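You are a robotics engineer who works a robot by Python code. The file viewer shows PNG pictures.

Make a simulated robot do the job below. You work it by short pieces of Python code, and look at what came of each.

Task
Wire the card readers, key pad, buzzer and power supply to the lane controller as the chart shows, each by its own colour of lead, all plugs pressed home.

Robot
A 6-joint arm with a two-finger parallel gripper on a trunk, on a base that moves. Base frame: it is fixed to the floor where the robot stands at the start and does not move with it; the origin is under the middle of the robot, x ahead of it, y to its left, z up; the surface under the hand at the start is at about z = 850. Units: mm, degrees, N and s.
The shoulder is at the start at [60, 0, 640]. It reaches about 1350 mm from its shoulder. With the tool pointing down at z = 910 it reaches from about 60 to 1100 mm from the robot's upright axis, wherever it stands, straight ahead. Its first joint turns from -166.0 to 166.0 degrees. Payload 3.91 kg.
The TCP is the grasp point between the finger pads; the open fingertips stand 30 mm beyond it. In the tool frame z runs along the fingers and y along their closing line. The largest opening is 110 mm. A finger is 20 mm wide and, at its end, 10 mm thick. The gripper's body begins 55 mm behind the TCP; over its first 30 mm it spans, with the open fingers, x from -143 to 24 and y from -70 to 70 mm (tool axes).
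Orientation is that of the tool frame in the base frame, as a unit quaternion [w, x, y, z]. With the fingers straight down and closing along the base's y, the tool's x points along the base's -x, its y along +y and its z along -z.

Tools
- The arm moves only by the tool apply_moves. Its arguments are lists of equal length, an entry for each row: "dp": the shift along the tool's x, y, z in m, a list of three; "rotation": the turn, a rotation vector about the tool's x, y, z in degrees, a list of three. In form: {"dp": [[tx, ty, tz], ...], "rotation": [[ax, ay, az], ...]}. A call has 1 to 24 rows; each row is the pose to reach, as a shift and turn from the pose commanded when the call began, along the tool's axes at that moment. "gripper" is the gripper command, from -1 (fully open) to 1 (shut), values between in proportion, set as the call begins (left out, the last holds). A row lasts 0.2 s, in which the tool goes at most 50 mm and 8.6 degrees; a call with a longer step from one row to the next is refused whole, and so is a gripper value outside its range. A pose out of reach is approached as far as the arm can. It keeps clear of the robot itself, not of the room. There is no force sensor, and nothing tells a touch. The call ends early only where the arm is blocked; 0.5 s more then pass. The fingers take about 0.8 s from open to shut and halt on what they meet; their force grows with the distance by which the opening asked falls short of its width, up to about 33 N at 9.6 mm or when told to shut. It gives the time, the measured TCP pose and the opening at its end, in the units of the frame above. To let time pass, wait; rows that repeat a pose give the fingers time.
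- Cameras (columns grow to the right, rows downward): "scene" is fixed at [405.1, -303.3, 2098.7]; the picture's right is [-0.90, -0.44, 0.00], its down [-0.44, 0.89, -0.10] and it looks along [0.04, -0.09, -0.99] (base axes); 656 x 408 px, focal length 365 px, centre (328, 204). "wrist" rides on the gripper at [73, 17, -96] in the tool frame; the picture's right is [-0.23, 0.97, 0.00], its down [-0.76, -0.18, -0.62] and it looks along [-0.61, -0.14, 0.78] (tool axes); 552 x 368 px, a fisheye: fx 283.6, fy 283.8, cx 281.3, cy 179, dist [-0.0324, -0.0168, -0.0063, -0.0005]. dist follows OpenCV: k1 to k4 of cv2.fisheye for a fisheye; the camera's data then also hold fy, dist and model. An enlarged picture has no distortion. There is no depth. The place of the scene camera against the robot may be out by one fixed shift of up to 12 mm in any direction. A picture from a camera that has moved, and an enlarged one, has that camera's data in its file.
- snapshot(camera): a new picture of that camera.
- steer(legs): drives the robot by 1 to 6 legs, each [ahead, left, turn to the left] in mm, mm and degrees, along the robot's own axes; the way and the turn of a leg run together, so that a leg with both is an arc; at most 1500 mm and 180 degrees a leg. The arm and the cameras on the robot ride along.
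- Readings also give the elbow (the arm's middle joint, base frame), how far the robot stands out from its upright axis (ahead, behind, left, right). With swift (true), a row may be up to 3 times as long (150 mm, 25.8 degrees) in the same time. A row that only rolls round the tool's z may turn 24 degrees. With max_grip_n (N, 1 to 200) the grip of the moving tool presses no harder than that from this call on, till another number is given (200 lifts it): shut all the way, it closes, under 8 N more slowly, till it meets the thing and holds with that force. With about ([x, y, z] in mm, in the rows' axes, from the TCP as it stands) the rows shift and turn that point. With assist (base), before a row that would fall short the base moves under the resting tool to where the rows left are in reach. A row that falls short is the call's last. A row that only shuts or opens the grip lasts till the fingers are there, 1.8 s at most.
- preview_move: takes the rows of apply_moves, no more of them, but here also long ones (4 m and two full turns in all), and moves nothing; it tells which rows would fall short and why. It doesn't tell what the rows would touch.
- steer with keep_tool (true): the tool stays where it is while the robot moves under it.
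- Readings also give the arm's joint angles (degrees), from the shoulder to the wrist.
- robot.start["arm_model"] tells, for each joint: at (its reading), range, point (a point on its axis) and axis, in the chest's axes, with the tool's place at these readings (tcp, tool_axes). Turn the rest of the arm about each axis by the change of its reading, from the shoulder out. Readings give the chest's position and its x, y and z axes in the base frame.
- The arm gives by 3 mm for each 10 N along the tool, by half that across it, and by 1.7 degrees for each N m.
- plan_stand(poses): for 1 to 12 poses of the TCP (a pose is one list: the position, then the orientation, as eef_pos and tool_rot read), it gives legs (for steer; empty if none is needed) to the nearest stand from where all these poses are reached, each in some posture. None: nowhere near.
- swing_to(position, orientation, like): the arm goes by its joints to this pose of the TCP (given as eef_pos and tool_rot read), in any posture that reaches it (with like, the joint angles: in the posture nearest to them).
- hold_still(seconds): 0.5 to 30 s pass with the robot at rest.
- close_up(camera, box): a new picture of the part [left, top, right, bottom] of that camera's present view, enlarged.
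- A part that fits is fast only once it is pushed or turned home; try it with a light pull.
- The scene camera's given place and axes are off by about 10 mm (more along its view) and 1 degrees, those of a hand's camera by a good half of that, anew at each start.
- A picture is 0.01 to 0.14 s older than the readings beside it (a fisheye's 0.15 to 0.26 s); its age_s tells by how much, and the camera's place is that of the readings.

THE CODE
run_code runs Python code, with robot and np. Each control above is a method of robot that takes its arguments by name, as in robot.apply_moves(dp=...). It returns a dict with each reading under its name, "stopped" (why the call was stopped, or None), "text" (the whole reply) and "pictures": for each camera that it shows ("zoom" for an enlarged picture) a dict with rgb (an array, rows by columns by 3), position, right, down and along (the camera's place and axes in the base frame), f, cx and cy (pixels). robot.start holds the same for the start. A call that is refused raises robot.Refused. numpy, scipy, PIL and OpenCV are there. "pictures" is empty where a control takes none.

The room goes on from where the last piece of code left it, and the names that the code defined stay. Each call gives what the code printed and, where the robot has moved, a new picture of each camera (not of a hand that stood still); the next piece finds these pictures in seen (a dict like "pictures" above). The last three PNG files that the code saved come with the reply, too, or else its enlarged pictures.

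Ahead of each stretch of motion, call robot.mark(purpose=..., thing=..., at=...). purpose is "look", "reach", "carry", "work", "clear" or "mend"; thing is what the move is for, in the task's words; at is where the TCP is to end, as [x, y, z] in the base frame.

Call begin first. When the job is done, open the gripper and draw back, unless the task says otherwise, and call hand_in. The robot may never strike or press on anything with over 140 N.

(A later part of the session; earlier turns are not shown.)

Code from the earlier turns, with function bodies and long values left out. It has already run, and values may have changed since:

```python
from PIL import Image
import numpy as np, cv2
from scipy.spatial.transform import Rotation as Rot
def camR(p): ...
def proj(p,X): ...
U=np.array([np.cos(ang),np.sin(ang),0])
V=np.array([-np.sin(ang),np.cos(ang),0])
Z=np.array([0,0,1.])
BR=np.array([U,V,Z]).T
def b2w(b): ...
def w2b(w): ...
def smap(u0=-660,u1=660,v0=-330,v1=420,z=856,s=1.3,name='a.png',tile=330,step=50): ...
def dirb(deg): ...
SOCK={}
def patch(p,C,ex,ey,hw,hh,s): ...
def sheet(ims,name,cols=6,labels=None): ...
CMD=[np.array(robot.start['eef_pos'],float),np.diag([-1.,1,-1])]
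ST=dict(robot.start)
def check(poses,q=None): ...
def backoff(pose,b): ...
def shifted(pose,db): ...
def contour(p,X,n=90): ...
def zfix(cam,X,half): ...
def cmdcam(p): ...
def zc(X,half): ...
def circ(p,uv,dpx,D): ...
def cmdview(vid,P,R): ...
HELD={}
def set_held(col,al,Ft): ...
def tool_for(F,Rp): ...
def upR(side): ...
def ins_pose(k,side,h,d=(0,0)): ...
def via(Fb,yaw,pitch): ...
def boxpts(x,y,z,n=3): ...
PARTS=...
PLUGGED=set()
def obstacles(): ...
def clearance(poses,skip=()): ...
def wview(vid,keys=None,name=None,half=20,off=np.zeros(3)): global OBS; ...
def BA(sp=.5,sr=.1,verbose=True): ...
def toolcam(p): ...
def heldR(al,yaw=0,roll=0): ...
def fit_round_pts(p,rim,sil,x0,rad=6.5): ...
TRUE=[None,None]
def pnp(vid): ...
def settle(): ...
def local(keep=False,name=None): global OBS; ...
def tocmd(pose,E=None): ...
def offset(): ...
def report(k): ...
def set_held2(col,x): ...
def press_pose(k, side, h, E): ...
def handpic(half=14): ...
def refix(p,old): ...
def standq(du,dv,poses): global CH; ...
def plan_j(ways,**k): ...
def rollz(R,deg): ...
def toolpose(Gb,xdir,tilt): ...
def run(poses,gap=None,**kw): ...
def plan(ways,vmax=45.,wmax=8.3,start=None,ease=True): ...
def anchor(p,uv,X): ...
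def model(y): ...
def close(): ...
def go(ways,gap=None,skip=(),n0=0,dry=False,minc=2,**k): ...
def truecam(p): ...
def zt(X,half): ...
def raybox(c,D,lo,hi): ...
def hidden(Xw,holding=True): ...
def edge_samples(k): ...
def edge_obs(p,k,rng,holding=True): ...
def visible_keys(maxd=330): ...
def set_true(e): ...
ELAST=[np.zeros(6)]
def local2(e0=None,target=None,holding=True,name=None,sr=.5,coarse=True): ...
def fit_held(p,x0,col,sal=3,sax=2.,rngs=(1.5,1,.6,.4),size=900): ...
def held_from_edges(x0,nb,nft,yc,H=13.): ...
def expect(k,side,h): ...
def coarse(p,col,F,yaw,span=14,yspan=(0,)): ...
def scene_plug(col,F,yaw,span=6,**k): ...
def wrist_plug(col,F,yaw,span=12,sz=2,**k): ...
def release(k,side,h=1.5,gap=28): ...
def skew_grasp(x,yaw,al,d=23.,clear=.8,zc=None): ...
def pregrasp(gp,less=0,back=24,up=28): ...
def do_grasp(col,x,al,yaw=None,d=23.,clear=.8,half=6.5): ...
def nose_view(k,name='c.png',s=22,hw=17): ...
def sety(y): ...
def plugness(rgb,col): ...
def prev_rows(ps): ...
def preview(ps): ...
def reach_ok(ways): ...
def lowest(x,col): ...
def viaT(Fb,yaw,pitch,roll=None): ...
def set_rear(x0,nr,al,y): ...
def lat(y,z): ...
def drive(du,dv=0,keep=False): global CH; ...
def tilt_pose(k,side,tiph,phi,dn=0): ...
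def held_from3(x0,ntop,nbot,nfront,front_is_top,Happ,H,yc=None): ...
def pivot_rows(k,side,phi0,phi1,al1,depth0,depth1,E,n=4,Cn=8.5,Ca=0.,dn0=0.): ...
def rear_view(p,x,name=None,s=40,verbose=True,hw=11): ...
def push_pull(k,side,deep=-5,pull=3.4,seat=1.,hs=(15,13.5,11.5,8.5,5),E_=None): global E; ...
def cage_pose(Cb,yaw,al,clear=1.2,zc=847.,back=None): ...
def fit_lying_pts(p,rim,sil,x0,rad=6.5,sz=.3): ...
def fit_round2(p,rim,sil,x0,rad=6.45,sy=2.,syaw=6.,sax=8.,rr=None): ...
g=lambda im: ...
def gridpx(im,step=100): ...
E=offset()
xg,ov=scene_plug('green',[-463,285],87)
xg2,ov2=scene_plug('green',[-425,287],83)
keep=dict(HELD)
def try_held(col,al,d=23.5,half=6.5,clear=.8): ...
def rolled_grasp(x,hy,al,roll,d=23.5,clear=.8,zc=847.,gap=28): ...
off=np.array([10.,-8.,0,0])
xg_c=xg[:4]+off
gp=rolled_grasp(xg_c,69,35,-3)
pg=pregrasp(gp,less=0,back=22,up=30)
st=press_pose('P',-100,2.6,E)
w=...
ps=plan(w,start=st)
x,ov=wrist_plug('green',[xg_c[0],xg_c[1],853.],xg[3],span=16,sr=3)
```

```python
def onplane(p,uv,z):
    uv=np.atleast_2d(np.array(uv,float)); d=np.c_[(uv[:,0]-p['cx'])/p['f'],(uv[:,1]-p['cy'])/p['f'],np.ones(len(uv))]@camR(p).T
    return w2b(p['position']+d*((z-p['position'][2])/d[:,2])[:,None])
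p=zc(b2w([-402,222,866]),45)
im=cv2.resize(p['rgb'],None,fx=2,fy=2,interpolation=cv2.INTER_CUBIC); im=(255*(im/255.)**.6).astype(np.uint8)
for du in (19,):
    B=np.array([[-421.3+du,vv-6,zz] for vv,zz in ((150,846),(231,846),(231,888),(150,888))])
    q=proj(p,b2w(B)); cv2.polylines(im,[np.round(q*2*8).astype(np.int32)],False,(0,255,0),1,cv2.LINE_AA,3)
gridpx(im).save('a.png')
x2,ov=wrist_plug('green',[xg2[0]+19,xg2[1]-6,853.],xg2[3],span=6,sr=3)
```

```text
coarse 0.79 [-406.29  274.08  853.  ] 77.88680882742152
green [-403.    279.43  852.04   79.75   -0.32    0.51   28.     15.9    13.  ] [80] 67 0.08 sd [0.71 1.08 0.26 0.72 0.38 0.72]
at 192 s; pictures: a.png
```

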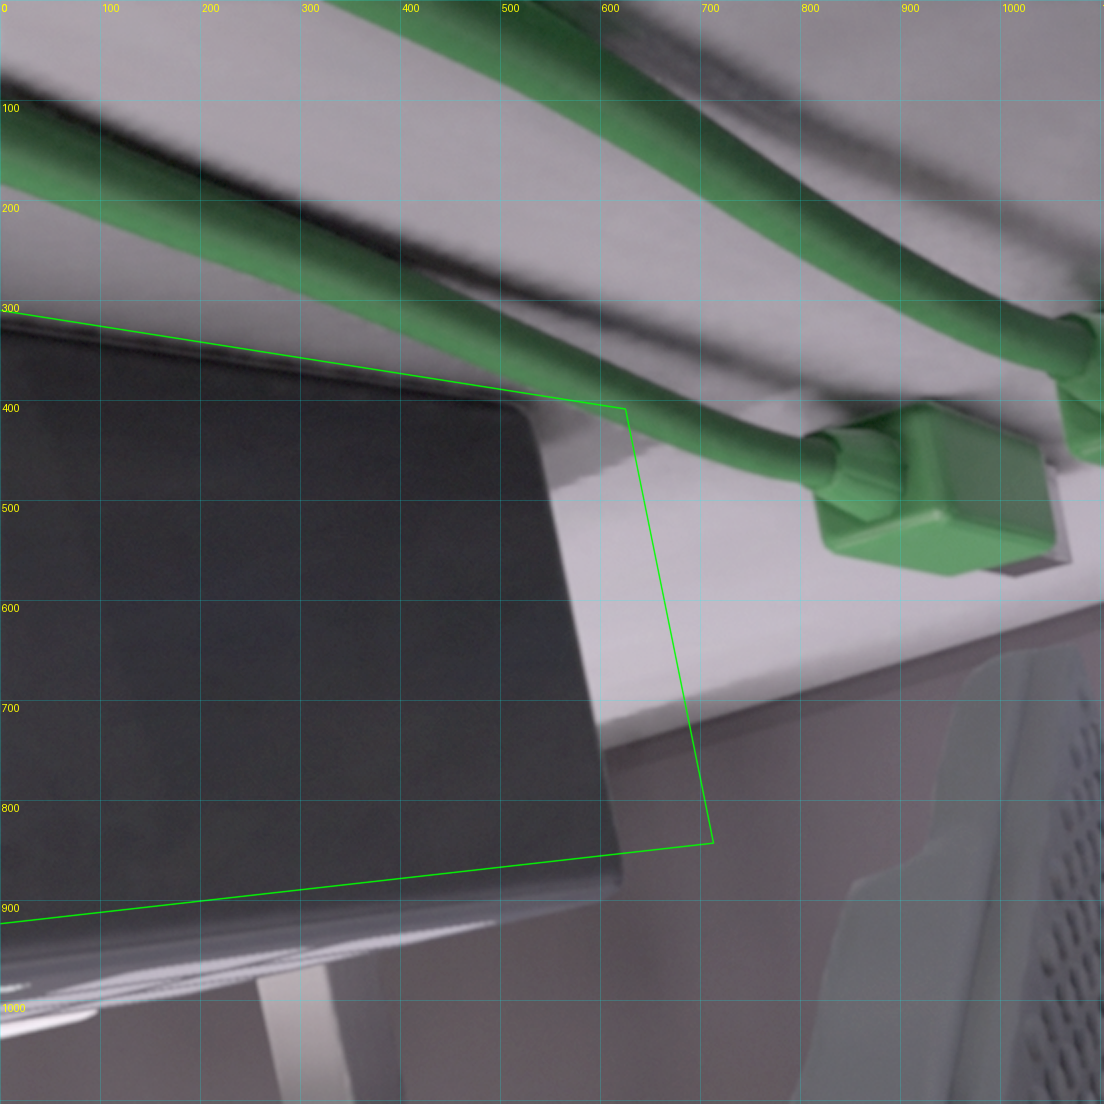

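```python
def do_rolled(col,x,hy,al,roll,d=23.5,clear=.9,zc=None,shift=(0,0,0),gap=None,half=6.5):
    zc=x[2]-half if zc is None else zc
    gp=rolled_grasp(x,hy,al,roll,d,clear,zc)
    ps=plan([shifted(backoff(gp,6),[0,0,6]),gp],vmax=17,wmax=3); assert preview(ps); clearance([shifted(q,shift) for q in ps])
    run(ps,gap=gap); r=close(); settle()
    a=np.radians(al); p=np.array([-np.sin(a),0,np.cos(a)]); n=np.array([-np.cos(a),0,-np.sin(a)])
    cz=(gp[0]+gp[1]@np.array([10,0,30.]))[2]-zc
    F=np.array([10,0,30])+d*p+(half-cz+.6+8*abs(np.sin(np.radians(roll))))*n+[0,-.4,0]
    set_held2(col,[*F,al,0,0]); print('F',F); return r
do_rolled('green',x,70,35,-3,zc=846.,shift=(-19,6,0))
x0=HELD['x'].copy(); hp=handpic(); im=rear_view(hp,x0,'b.png',s=36)
```

```text
clear [(1.3, ('finger', 'table'), 3), (4.9, ('body', 'devK'), 3), (7.2, ('cam', 'table'), 3)]
t 193.3 tcp [-455.08  232.34  878.9 ] err [-2.9  -2.27  5.48] rot [-0.05  0.05  0.09] gap 29.8 q [3.1, 20.0, 0.0, 93.9, -63.5, 38.5, 81.9] 
t 193.9 tcp [-455.13  231.22  877.6 ] err [-2.95 -3.38  4.18] rot [-0.41  0.19  0.01] gap 14.7 q [3.2, 20.1, 0.0, 93.8, -62.9, 38.4, 81.4] 
t 194.4 tcp [-455.03  231.27  877.6 ] err [-2.86 -3.34  4.18] rot [-0.32  0.39  0.13] gap 14.7 q [3.2, 20.1, 0.0, 93.9, -62.8, 38.3, 81.5] 
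F [-7.96 -0.4  46.11]
n edges at y -5.5 -3 : 7.07(4) 6.79(3) 4.90(2)
n edges at y 3 5.2 : 7.51(6) 4.90(2) -7.93(2)
y edges at n -5 -3 : -10.90(3) -7.90(2) 8.60(6)
y edges at n 2 5 : -7.79(5) 7.79(4)
at 194 s; pictures: scene, wrist, b.png
```

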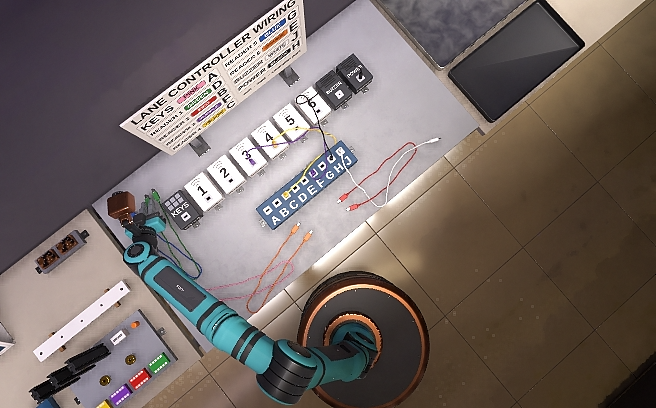

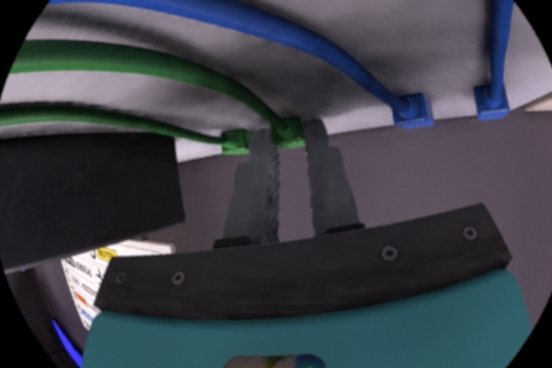

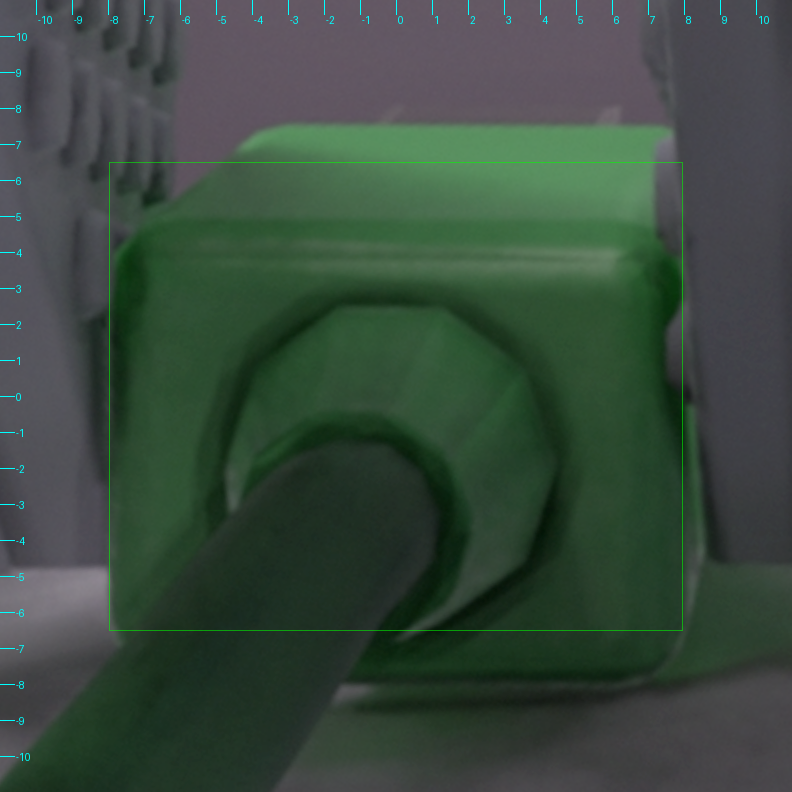

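```python
held_from_edges(x0,-7.95,7.5,0.0); sety(-.4)
k='1'; side=180
Eg=(BR@np.array([-14,7.,0]),np.eye(3))
tgt=tocmd(ins_pose(k,side,22),Eg)
F0=w2b(CMD[0]+CMD[1]@HELD['F']); print(F0)
w=[via([F0[0]-3,F0[1]-4,895],74,4),via([-425,225,965],100,35),via([-360,135,975],145,70),via([-292,112,955],175,88),tgt]
ps=plan(w); clearance([shifted(q,[-16,6,0]) for q in ps[1:]])
robot.mark(purpose='carry',thing='green plug to reader 1',at=[float(v) for v in tgt[0]])
go(w,n0=4); settle()
local2(np.r_[Eg[0],0,0,0],target=k,name='a.png'); report(k)
hp=handpic(); im=rear_view(hp,x0,'b.png',s=36)
m=smap(-640,-140,-110,320,860,2.6,'c.png')
```

```text
rear n -1.45 front n -0.37 alpha 37.42 F [-7.7 -0.4 46.3]
[-436.33  273.89  853.21]
clear []
qmin [  4.  18.   0.  64. -56.  37. -73.   0.] qmax [ 13.  25.   0.  92.  -1. 104.  74.   0.] maxstep [ 2.  2.  0.  4. 18.  8. 19.  0.]
clear [(23.0, ('bulge', 'devK'), 15)]
rows 20
t 199.1 tcp [-295.5   126.62  954.  ] err [-1.6  -4.01  2.25] rot [-0.1   0.39 -0.07] gap 14.7 q [11.2, 19.4, 0.0, 81.9, -35.9, 88.4, -72.9] 
t 199.6 tcp [-296.69  128.06  953.9 ] err [-2.79 -2.57  2.15] rot [-0.17  0.35 -0.36] gap 14.7 q [11.2, 19.5, 0.0, 81.8, -35.9, 88.6, -72.9] 
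true-cmd [-14.51   8.17   0.69] rot [-0.04  0.61 -0.26] holes ['2'] edges {'1': (4, 0.0), '2': (48, 0.06)} sd [0.72 0.41 0.77]
F-sock [-0.74  1.13 22.62] tip-sock [-0.88  1.12  9.12] tilt [-0.61 -0.04] n 179.7
n edges at y -5.5 -3 : 7.43(7) 4.79(6) -8.18(24)
n edges at y 3 5.2 : 9.10(5) 8.54(12) 8.24(18) 7.82(4) 7.57(4) 4.82(6) -6.68(2) -7.10(8)
y edges at n -5 -3 : -8.74(4) -7.93(3) 6.29(4) 6.62(5) 7.12(3) 7.40(4) 8.38(4) 8.46(4) 8.68(7)
y edges at n 2 5 : -9.62(4) -8.93(4) -8.18(5) -7.79(8) 6.96(2) 7.96(12)
at 200 s; pictures: scene, wrist, a.png, b.png, c.png
```

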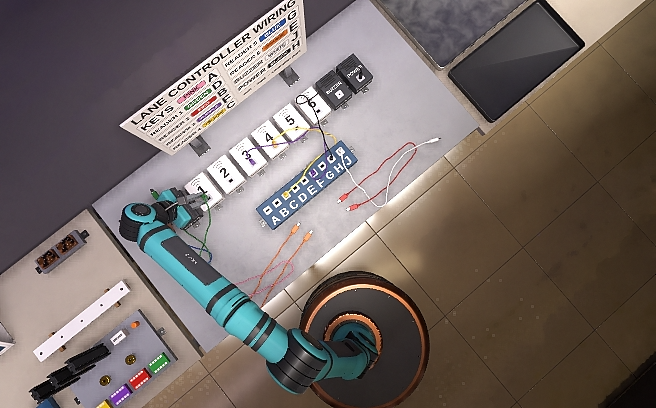

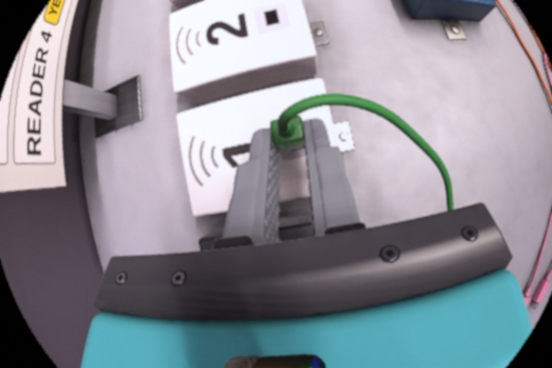

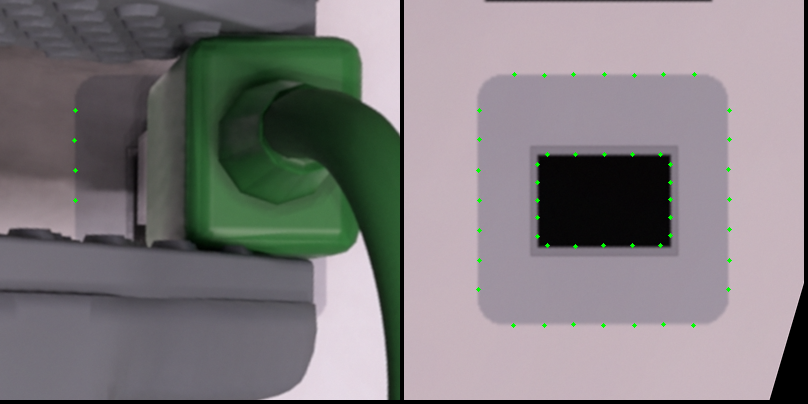

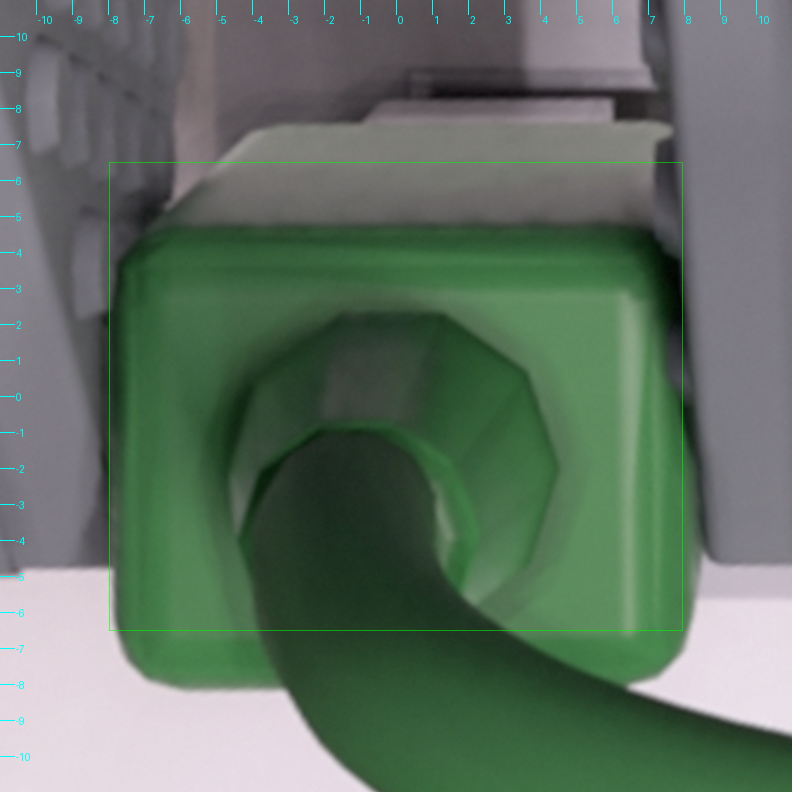

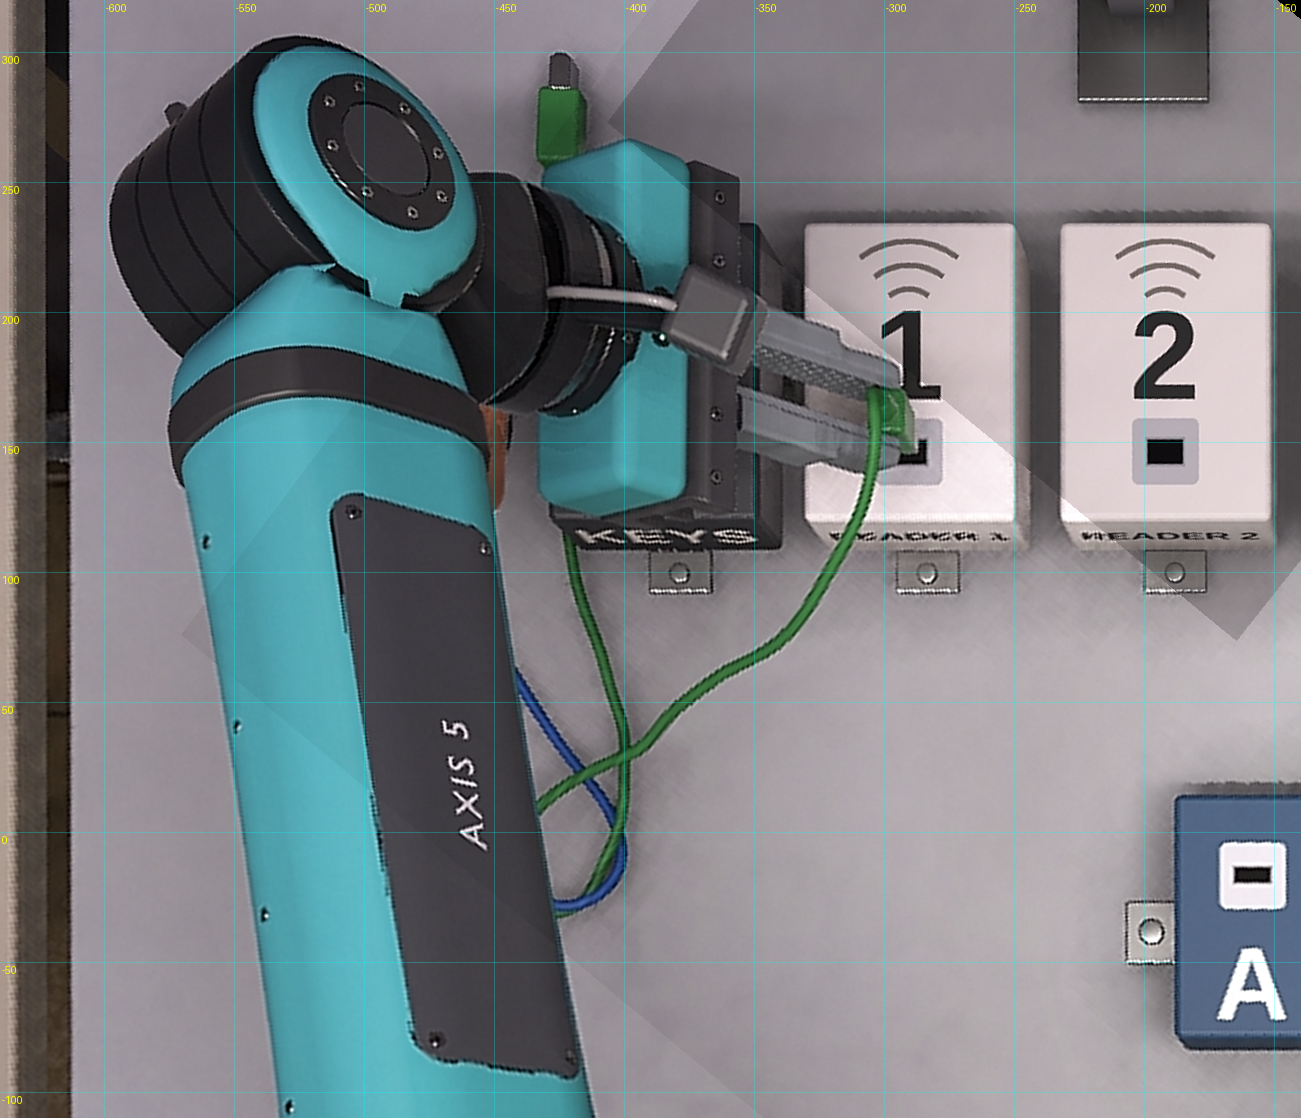

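```python
held_from_edges(x0,-8.18,7.52,0.1); sety(-.3); E=offset()
clearance([ins_pose(k,side,0)])
robot.mark(purpose='work',thing='press green plug into reader 1',at=[float(v) for v in tocmd(ins_pose(k,side,0),E)[0]])
run([tocmd(ins_pose(k,side,18),E),tocmd(ins_pose(k,side,16),E)]); settle()
local2(target=k,name='a.png'); report(k); nose_view(k)
```

```text
rear n -1.68 front n -0.35 alpha 37.98 F [-7.73 -0.3  46.28]
clear [(4.1, ('bulge', 'devK'), 0), (10.3, ('finger', 'dev1'), 0)]
t 200.8 tcp [-296.65  126.98  947.1 ] err [-2.67 -2.49  2.43] rot [-0.27  0.58 -0.11] gap 14.7 q [10.9, 19.5, 0.0, 82.7, -37.0, 88.1, -72.3] 
t 201.3 tcp [-296.07  126.91  946.8 ] err [-2.09 -2.56  2.13] rot [-0.27  0.58 -0.11] gap 14.7 q [10.8, 19.5, 0.0, 82.7, -37.0, 88.2, -72.3] 
true-cmd [-15.81   7.75   0.75] rot [-0.04  0.6  -0.2 ] holes ['2'] edges {'1': (3, 0.01), '2': (48, 0.05)} sd [0.7  0.35 0.77]
F-sock [-1.3  -0.42 16.05] tip-sock [-1.29 -0.42  2.55] tilt [ 0.02 -0.01] n -179.9
at 201 s; pictures: scene, wrist, a.png, c.png
```

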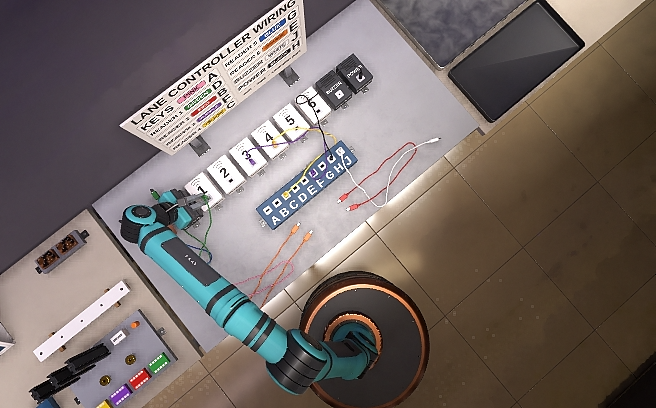

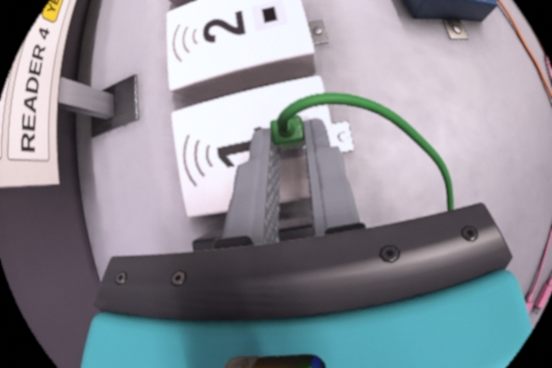

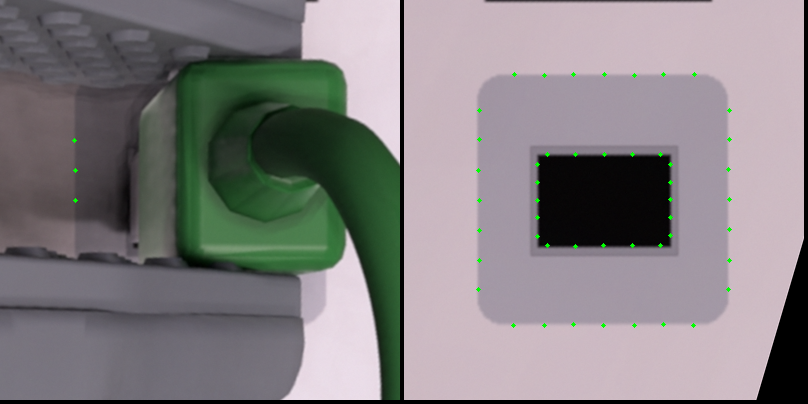

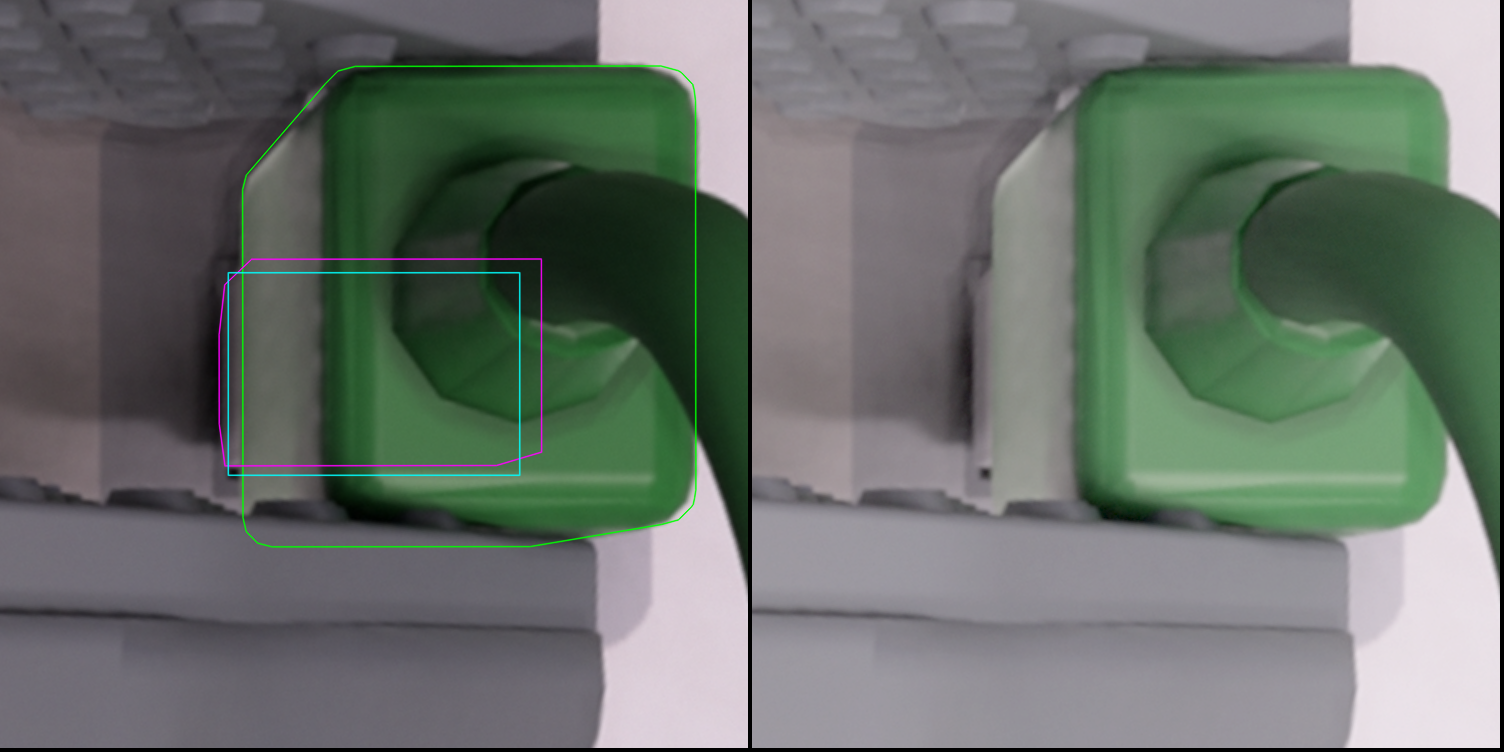

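```python
def lean(da):
    x=HELD['x'].copy(); tip=x[:3]+HELD['R'][:,0]*11; x[3]-=da; x[:3]=tip-heldR(*x[3:6])[:,0]*11; set_held2(HELD['col'],x); set_true(ELAST[0])
def tipoff(k): return ((TRUE[0]+TRUE[1]@(HELD['F']+13.5*HELD['R'][:,0]))-SOCK[k])@BR
lean(1.0); E=offset()
run([tocmd(ins_pose(k,side,15.2),E)]); settle()
local2(target=k); report(k); nose_view(k)
if np.hypot(*tipoff(k)[:2])<.6:
    h=push_pull(k,side,deep=-4.5,pull=3.6,hs=(13.5,11.5,8.5,5))
    hp=handpic(); im=rear_view(hp,x0,'b.png',s=30)
```

```text
t 202.1 tcp [-293.49  126.53  946.4 ] err [-1.73 -3.38  2.19] rot [-0.28  0.35 -0.24] gap 14.7 q [11.2, 19.4, 0.0, 82.7, -36.1, 87.8, -72.7] 
t 202.6 tcp [-293.49  126.53  946.4 ] err [-1.73 -3.38  2.19] rot [-0.18  0.37 -0.04] gap 14.7 q [11.3, 19.4, 0.0, 82.7, -36.0, 87.8, -72.7] 
true-cmd [-14.93   7.57   0.54] rot [-0.04  0.59 -0.17] holes ['2'] edges {'1': (3, 0.0), '2': (48, 0.05)} sd [0.67 0.35 0.72]
F-sock [ 0.88 -0.18 15.  ] tip-sock [ 0.88 -0.18  1.5 ] tilt [ 0.01 -0.  ] n -180.0
at 203 s; pictures: scene, wrist, c.png
```

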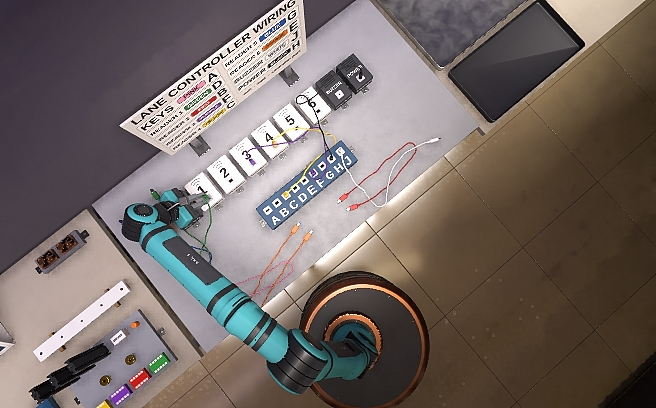

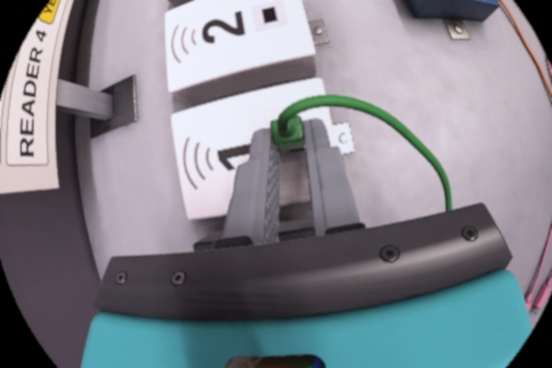

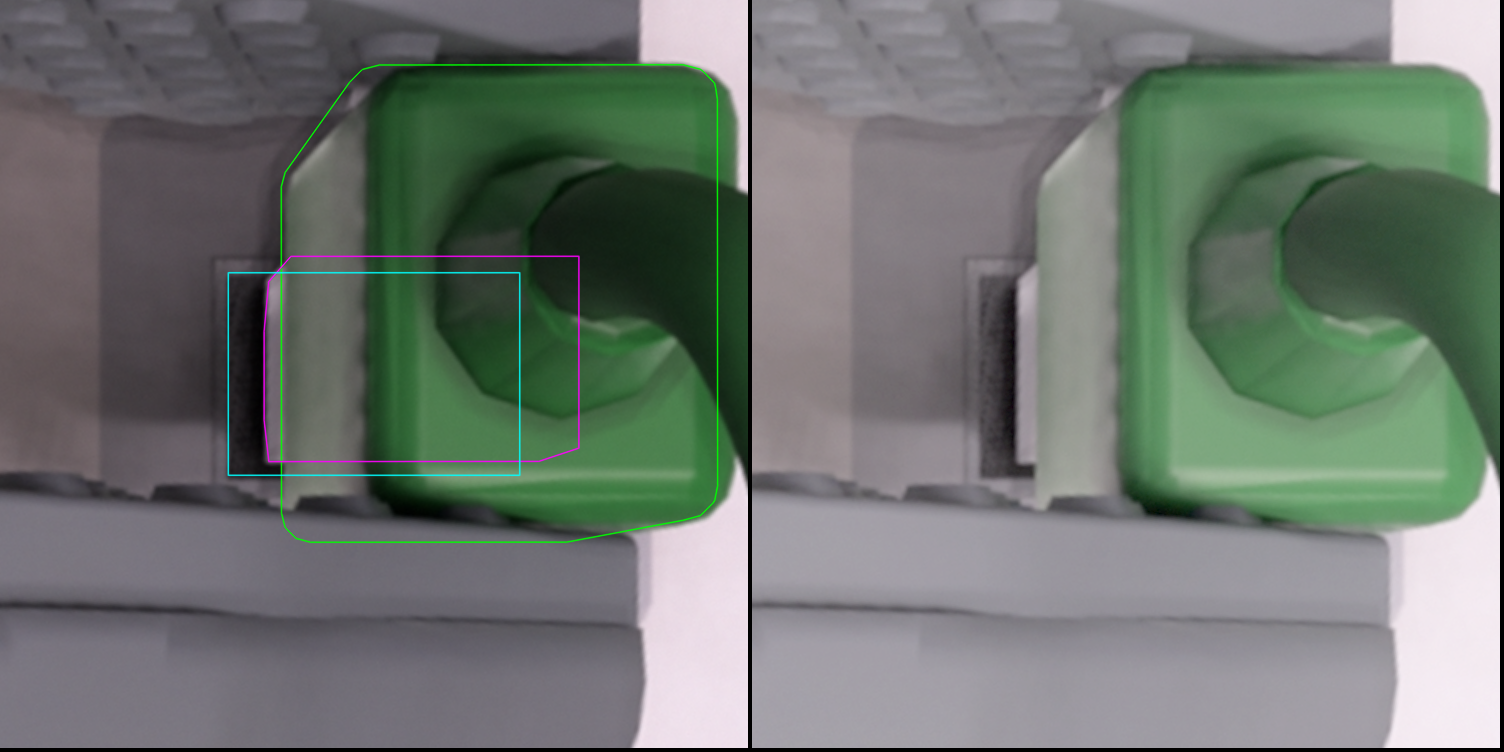

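```python
E=offset(); E=(E[0]-U*0.25,E[1])
run([tocmd(ins_pose(k,side,h),E) for h in (14.4,13,11)]); settle()
local2(target=k); report(k); nose_view(k)
print('reading err',(np.array(ST['eef_pos'])-CMD[0])@BR)
```

```text
t 203.6 tcp [-293.74  127.08  942.3 ] err [-1.35 -3.02  2.08] rot [-0.4   0.42 -0.15] gap 14.7 q [11.2, 19.6, 0.0, 82.8, -36.1, 87.8, -72.5] 
t 204.1 tcp [-293.83  127.04  942.1 ] err [-1.44 -3.06  1.88] rot [-0.42  0.39 -0.09] gap 14.7 q [11.2, 19.6, 0.0, 82.9, -36.1, 87.8, -72.5] 
true-cmd [-15.29   7.35   1.47] rot [-0.09  0.53 -0.16] holes ['2'] edges {'1': (3, 0.01), '2': (48, 0.06)} sd [0.64 0.33 0.71]
F-sock [-0.09 -0.23 11.93] tip-sock [-0.08 -0.24 -1.57] tilt [ 0.06 -0.04] n -180.0
reading err [-1.44 -3.06  1.88]
at 204 s; pictures: scene, wrist, c.png
```

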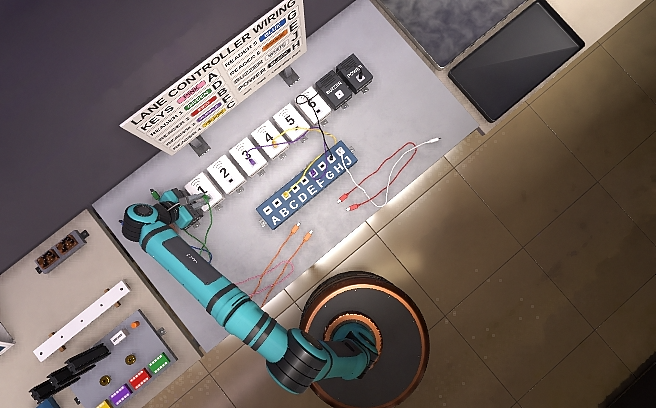

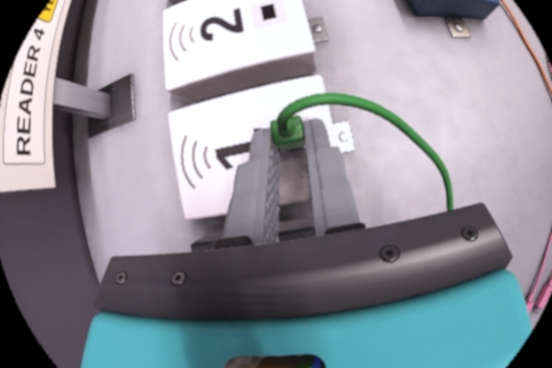

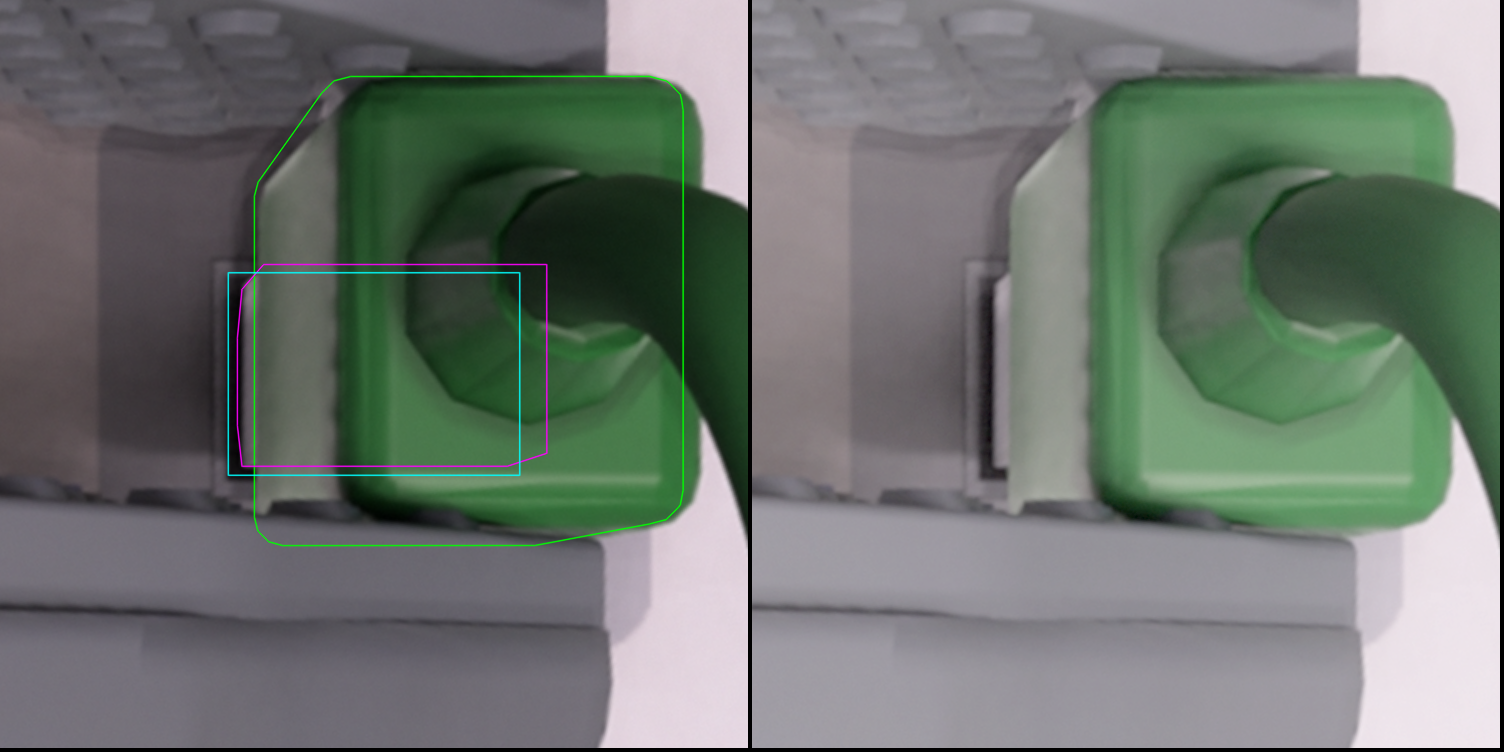

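```python
h=push_pull(k,side,deep=-5,pull=3.8,hs=(8.5,5),E_=E)
hp=handpic(); im=rear_view(hp,x0,'b.png',s=24)
```

```text
t 206.0 tcp [-294.64  126.89  932.6 ] err [-2.26 -3.21 -0.42] rot [-0.75  0.21 -0.31] gap 14.7 q [11.2, 19.8, 0.0, 83.5, -36.1, 87.3, -72.0] 
t 206.5 tcp [-294.51  126.84  932.7 ] err [-2.12 -3.26 -0.32] rot [-0.59  0.53 -0.21] gap 14.7 q [11.2, 19.7, 0.0, 83.6, -36.0, 87.2, -72.0] 
true-cmd [-15.4    7.5   -1.73] rot [-0.17  0.49 -0.32] holes ['2'] edges {'1': (5, 0.01), '2': (46, 0.07)} sd [0.59 0.29 0.67]
F-sock [-0.18 -0.13  1.54] tip-sock [ -0.16  -0.16 -11.96] tilt [ 0.09 -0.13] n 179.8
seat height 1.54, pull stretch 2.26 mm
n edges at y -5.5 -3 : 4.77(12) -8.19(28)
n edges at y 3 5.2 : 7.94(9) 7.60(13) 4.81(11) -8.10(28) -8.40(40)
y edges at n -5 -3 : -8.69(6) -7.94(3) -7.69(3) 6.31(6) 6.65(7) 7.15(3) 7.40(5) 8.10(4) 8.44(4) 8.81(5)
y edges at n 2 5 : -9.65(4) -8.90(3) -8.15(4) -7.81(4) 7.23(5) 7.69(3) 8.19(8)
at 207 s; pictures: scene, wrist, b.png
```

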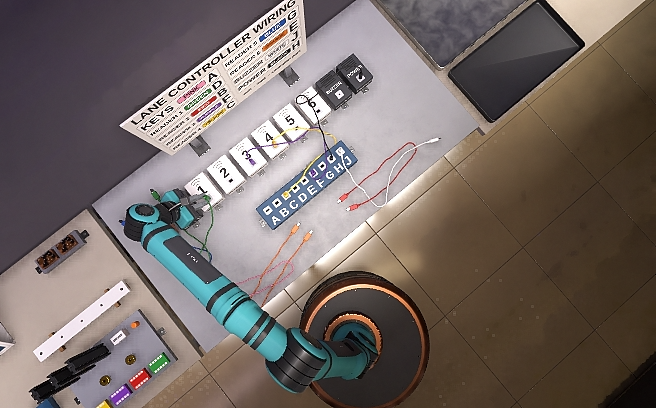

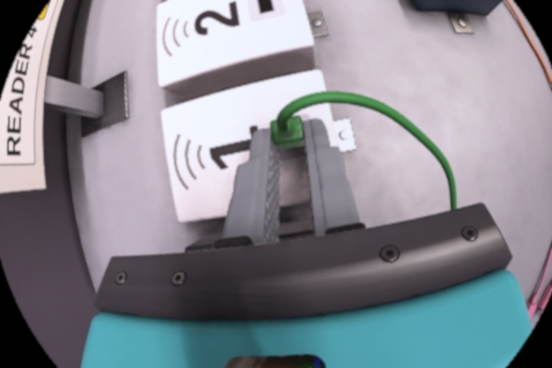

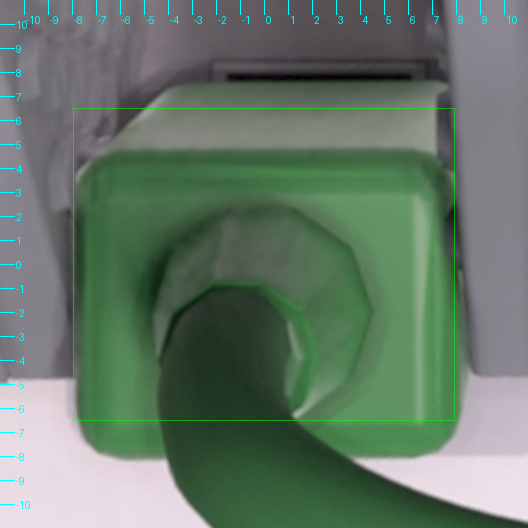

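```python
PLUGGED.add('1')
p=zfix('scene',b2w([-420,255,853]),70); im=patch(p,b2w([-420,255,853]),U,V,50,50,9); 
xg2,ov=scene_plug('green',[-424,285],90,sr=3); sheet([im]+ov,'a.png')
p2=zfix('scene',b2w([-286,200,888]),70); Image.fromarray(patch(p2,b2w([-286,200,888]),U,V,50,50,9)).save('b.png')
_obst=obstacles
def obstacles():
    B=_obst(); return [(b[0],b[1],(112,226),b[3]) if b[0].startswith('dev') else b for b in B]
for hy,al,ro in [(60,34,-8),(65,34,-10),(70,34,-12),(75,34,-14),(55,34,-6),(80,36,-14)]:
    print(hy,al,ro,end=' '); clearance([rolled_grasp(xg2,hy,al,ro,d=24)])
```

```text
coarse 0.81 [-426.   287.   852.5] 90
green [-425.47  287.37  852.5    87.54   -0.01   -1.04   28.     15.9    13.  ] [83] 76 0.04 sd [0.07 0.1  0.05 0.29 0.48 0.56]
60 34 -8 clear [(2.2, ('finger', 'table'), 0), (6.1, ('cam', 'table'), 0), (6.8, ('body', 'devK'), 0), (6.9, ('finger', 'devK'), 0)]
65 34 -10 clear [(2.2, ('finger', 'table'), 0), (4.7, ('finger', 'devK'), 0), (6.4, ('body', 'devK'), 0), (6.4, ('cam', 'table'), 0)]
70 34 -12 clear [(1.6, ('finger', 'devK'), 0), (2.2, ('finger', 'table'), 0), (6.3, ('cam', 'table'), 0), (7.8, ('body', 'devK'), 0)]
75 34 -14 clear [(-1.0, ('finger', 'devK'), 0), (2.2, ('finger', 'table'), 0), (5.9, ('cam', 'table'), 0), (9.9, ('body', 'devK'), 0)]
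55 34 -6 clear [(2.2, ('finger', 'table'), 0), (3.7, ('body', 'devK'), 0), (5.7, ('cam', 'table'), 0), (9.1, ('finger', 'devK'), 0)]
80 36 -14 clear [(0.7, ('finger', 'devK'), 0), (2.2, ('finger', 'table'), 0), (8.2, ('body', 'devK'), 0), (11.4, ('cam', 'table'), 0)]
at 207 s; pictures: a.png, b.png
```

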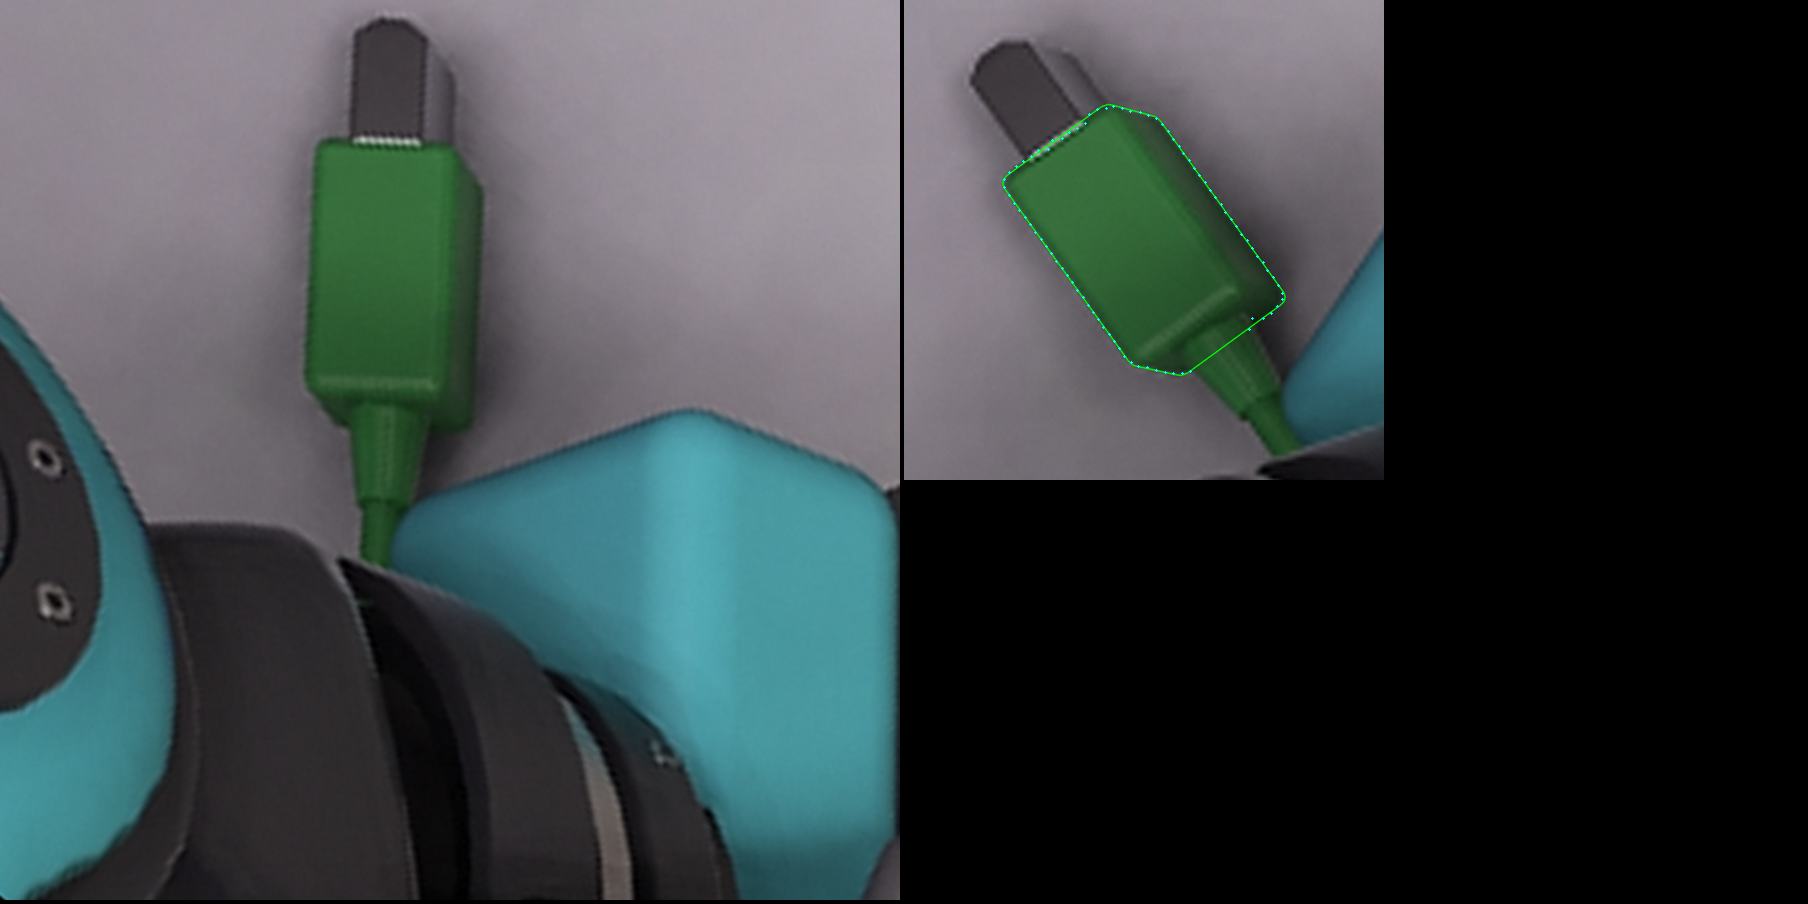

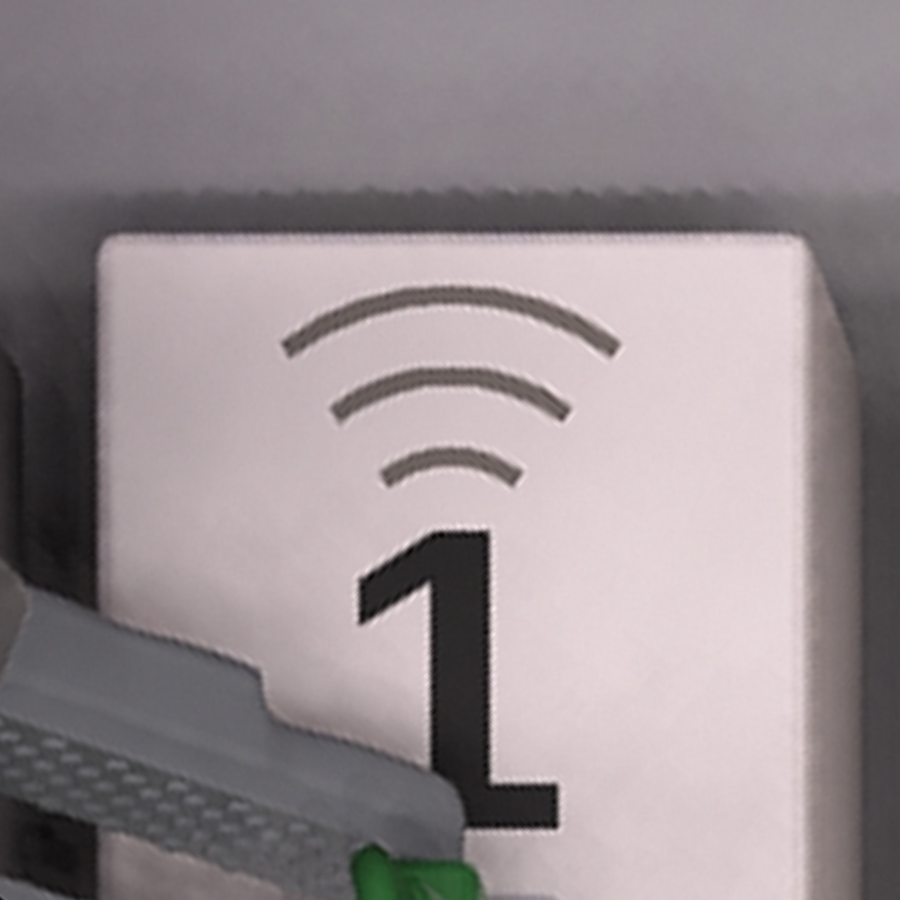

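```python
SH=np.array([-19.5,6,0])
xc=np.r_[xg2[0]+19.5,xg2[1]-5.5,852.2,xg2[3]+1.5]
c1=skew_grasp(xc,84,54,22,1.5,846); pg=pregrasp(c1,back=14,up=32)
st=press_pose('1',180,1.5,E)
w=[backoff(st,55),toolpose([-350,165,990],325,-10),toolpose([-405,235,935],272,30),pg]
ps=plan(w,start=st)+plan([c1],start=pg); check(ps); clearance([shifted(q,SH) for q in ps[2:]]); assert preview(ps); print(len(ps))
release('1',180,1.5,gap=27)
robot.mark(purpose='reach',thing='green lead, second plug',at=[float(v) for v in c1[0]])
go(w,n0=2); settle()
x,ov=wrist_plug('green',xc[:3],xc[3],span=10,sr=3)
sheet(ov,'a.png')
m=smap(-640,-140,-110,320,855,2.6,'c.png')
```

```text
qmin [  9.  19.   0.  63. -36.  38. -72.   0.] qmax [ 15.  26.   0.  87.  -0. 101.  30.   0.] maxstep [ 2.  2.  0.  5.  7.  8. 12.  0.]
clear [(1.9, ('finger', 'table'), 15), (12.7, ('finger', 'devK'), 15), (18.6, ('body', 'devK'), 15)]
18
t 207.3 tcp [-295.13  127.    932.1 ] err [-2.74 -3.1   1.38] rot [-0.16  0.26 -0.27] gap 26.9 q [11.1, 19.7, 0.0, 83.8, -36.4, 86.9, -71.6] 
qmin [  9.  19.   0.  63. -36.  41. -72.   0.] qmax [ 15.  26.   0.  87.  -0. 101.  29.   0.] maxstep [ 2.  2.  0.  5.  7.  8. 12.  0.]
clear [(16.3, ('finger', 'devK'), 13)]
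rows 17
t 211.4 tcp [-412.89  232.78  912.7 ] err [-3.91 -3.69  3.05] rot [ 0.05  0.4  -0.42] gap 26.9 q [10.6, 18.7, 0.0, 87.0, -16.9, 40.9, 29.3] 
t 211.9 tcp [-412.89  232.78  912.5 ] err [-3.91 -3.69  2.85] rot [ 0.02  0.36 -0.29] gap 26.9 q [10.6, 18.7, 0.0, 87.0, -16.9, 40.9, 29.2] 
coarse 0.7 [-409.97  277.87  852.2 ] 89.03696736473727
green [-408.08  280.83  850.39   87.37   -0.19   -1.53   28.     15.9    13.  ] [79] 64 0.08 sd [0.17 0.77 0.44 0.43 0.44 0.79]
at 212 s; pictures: scene, wrist, a.png, c.png
```

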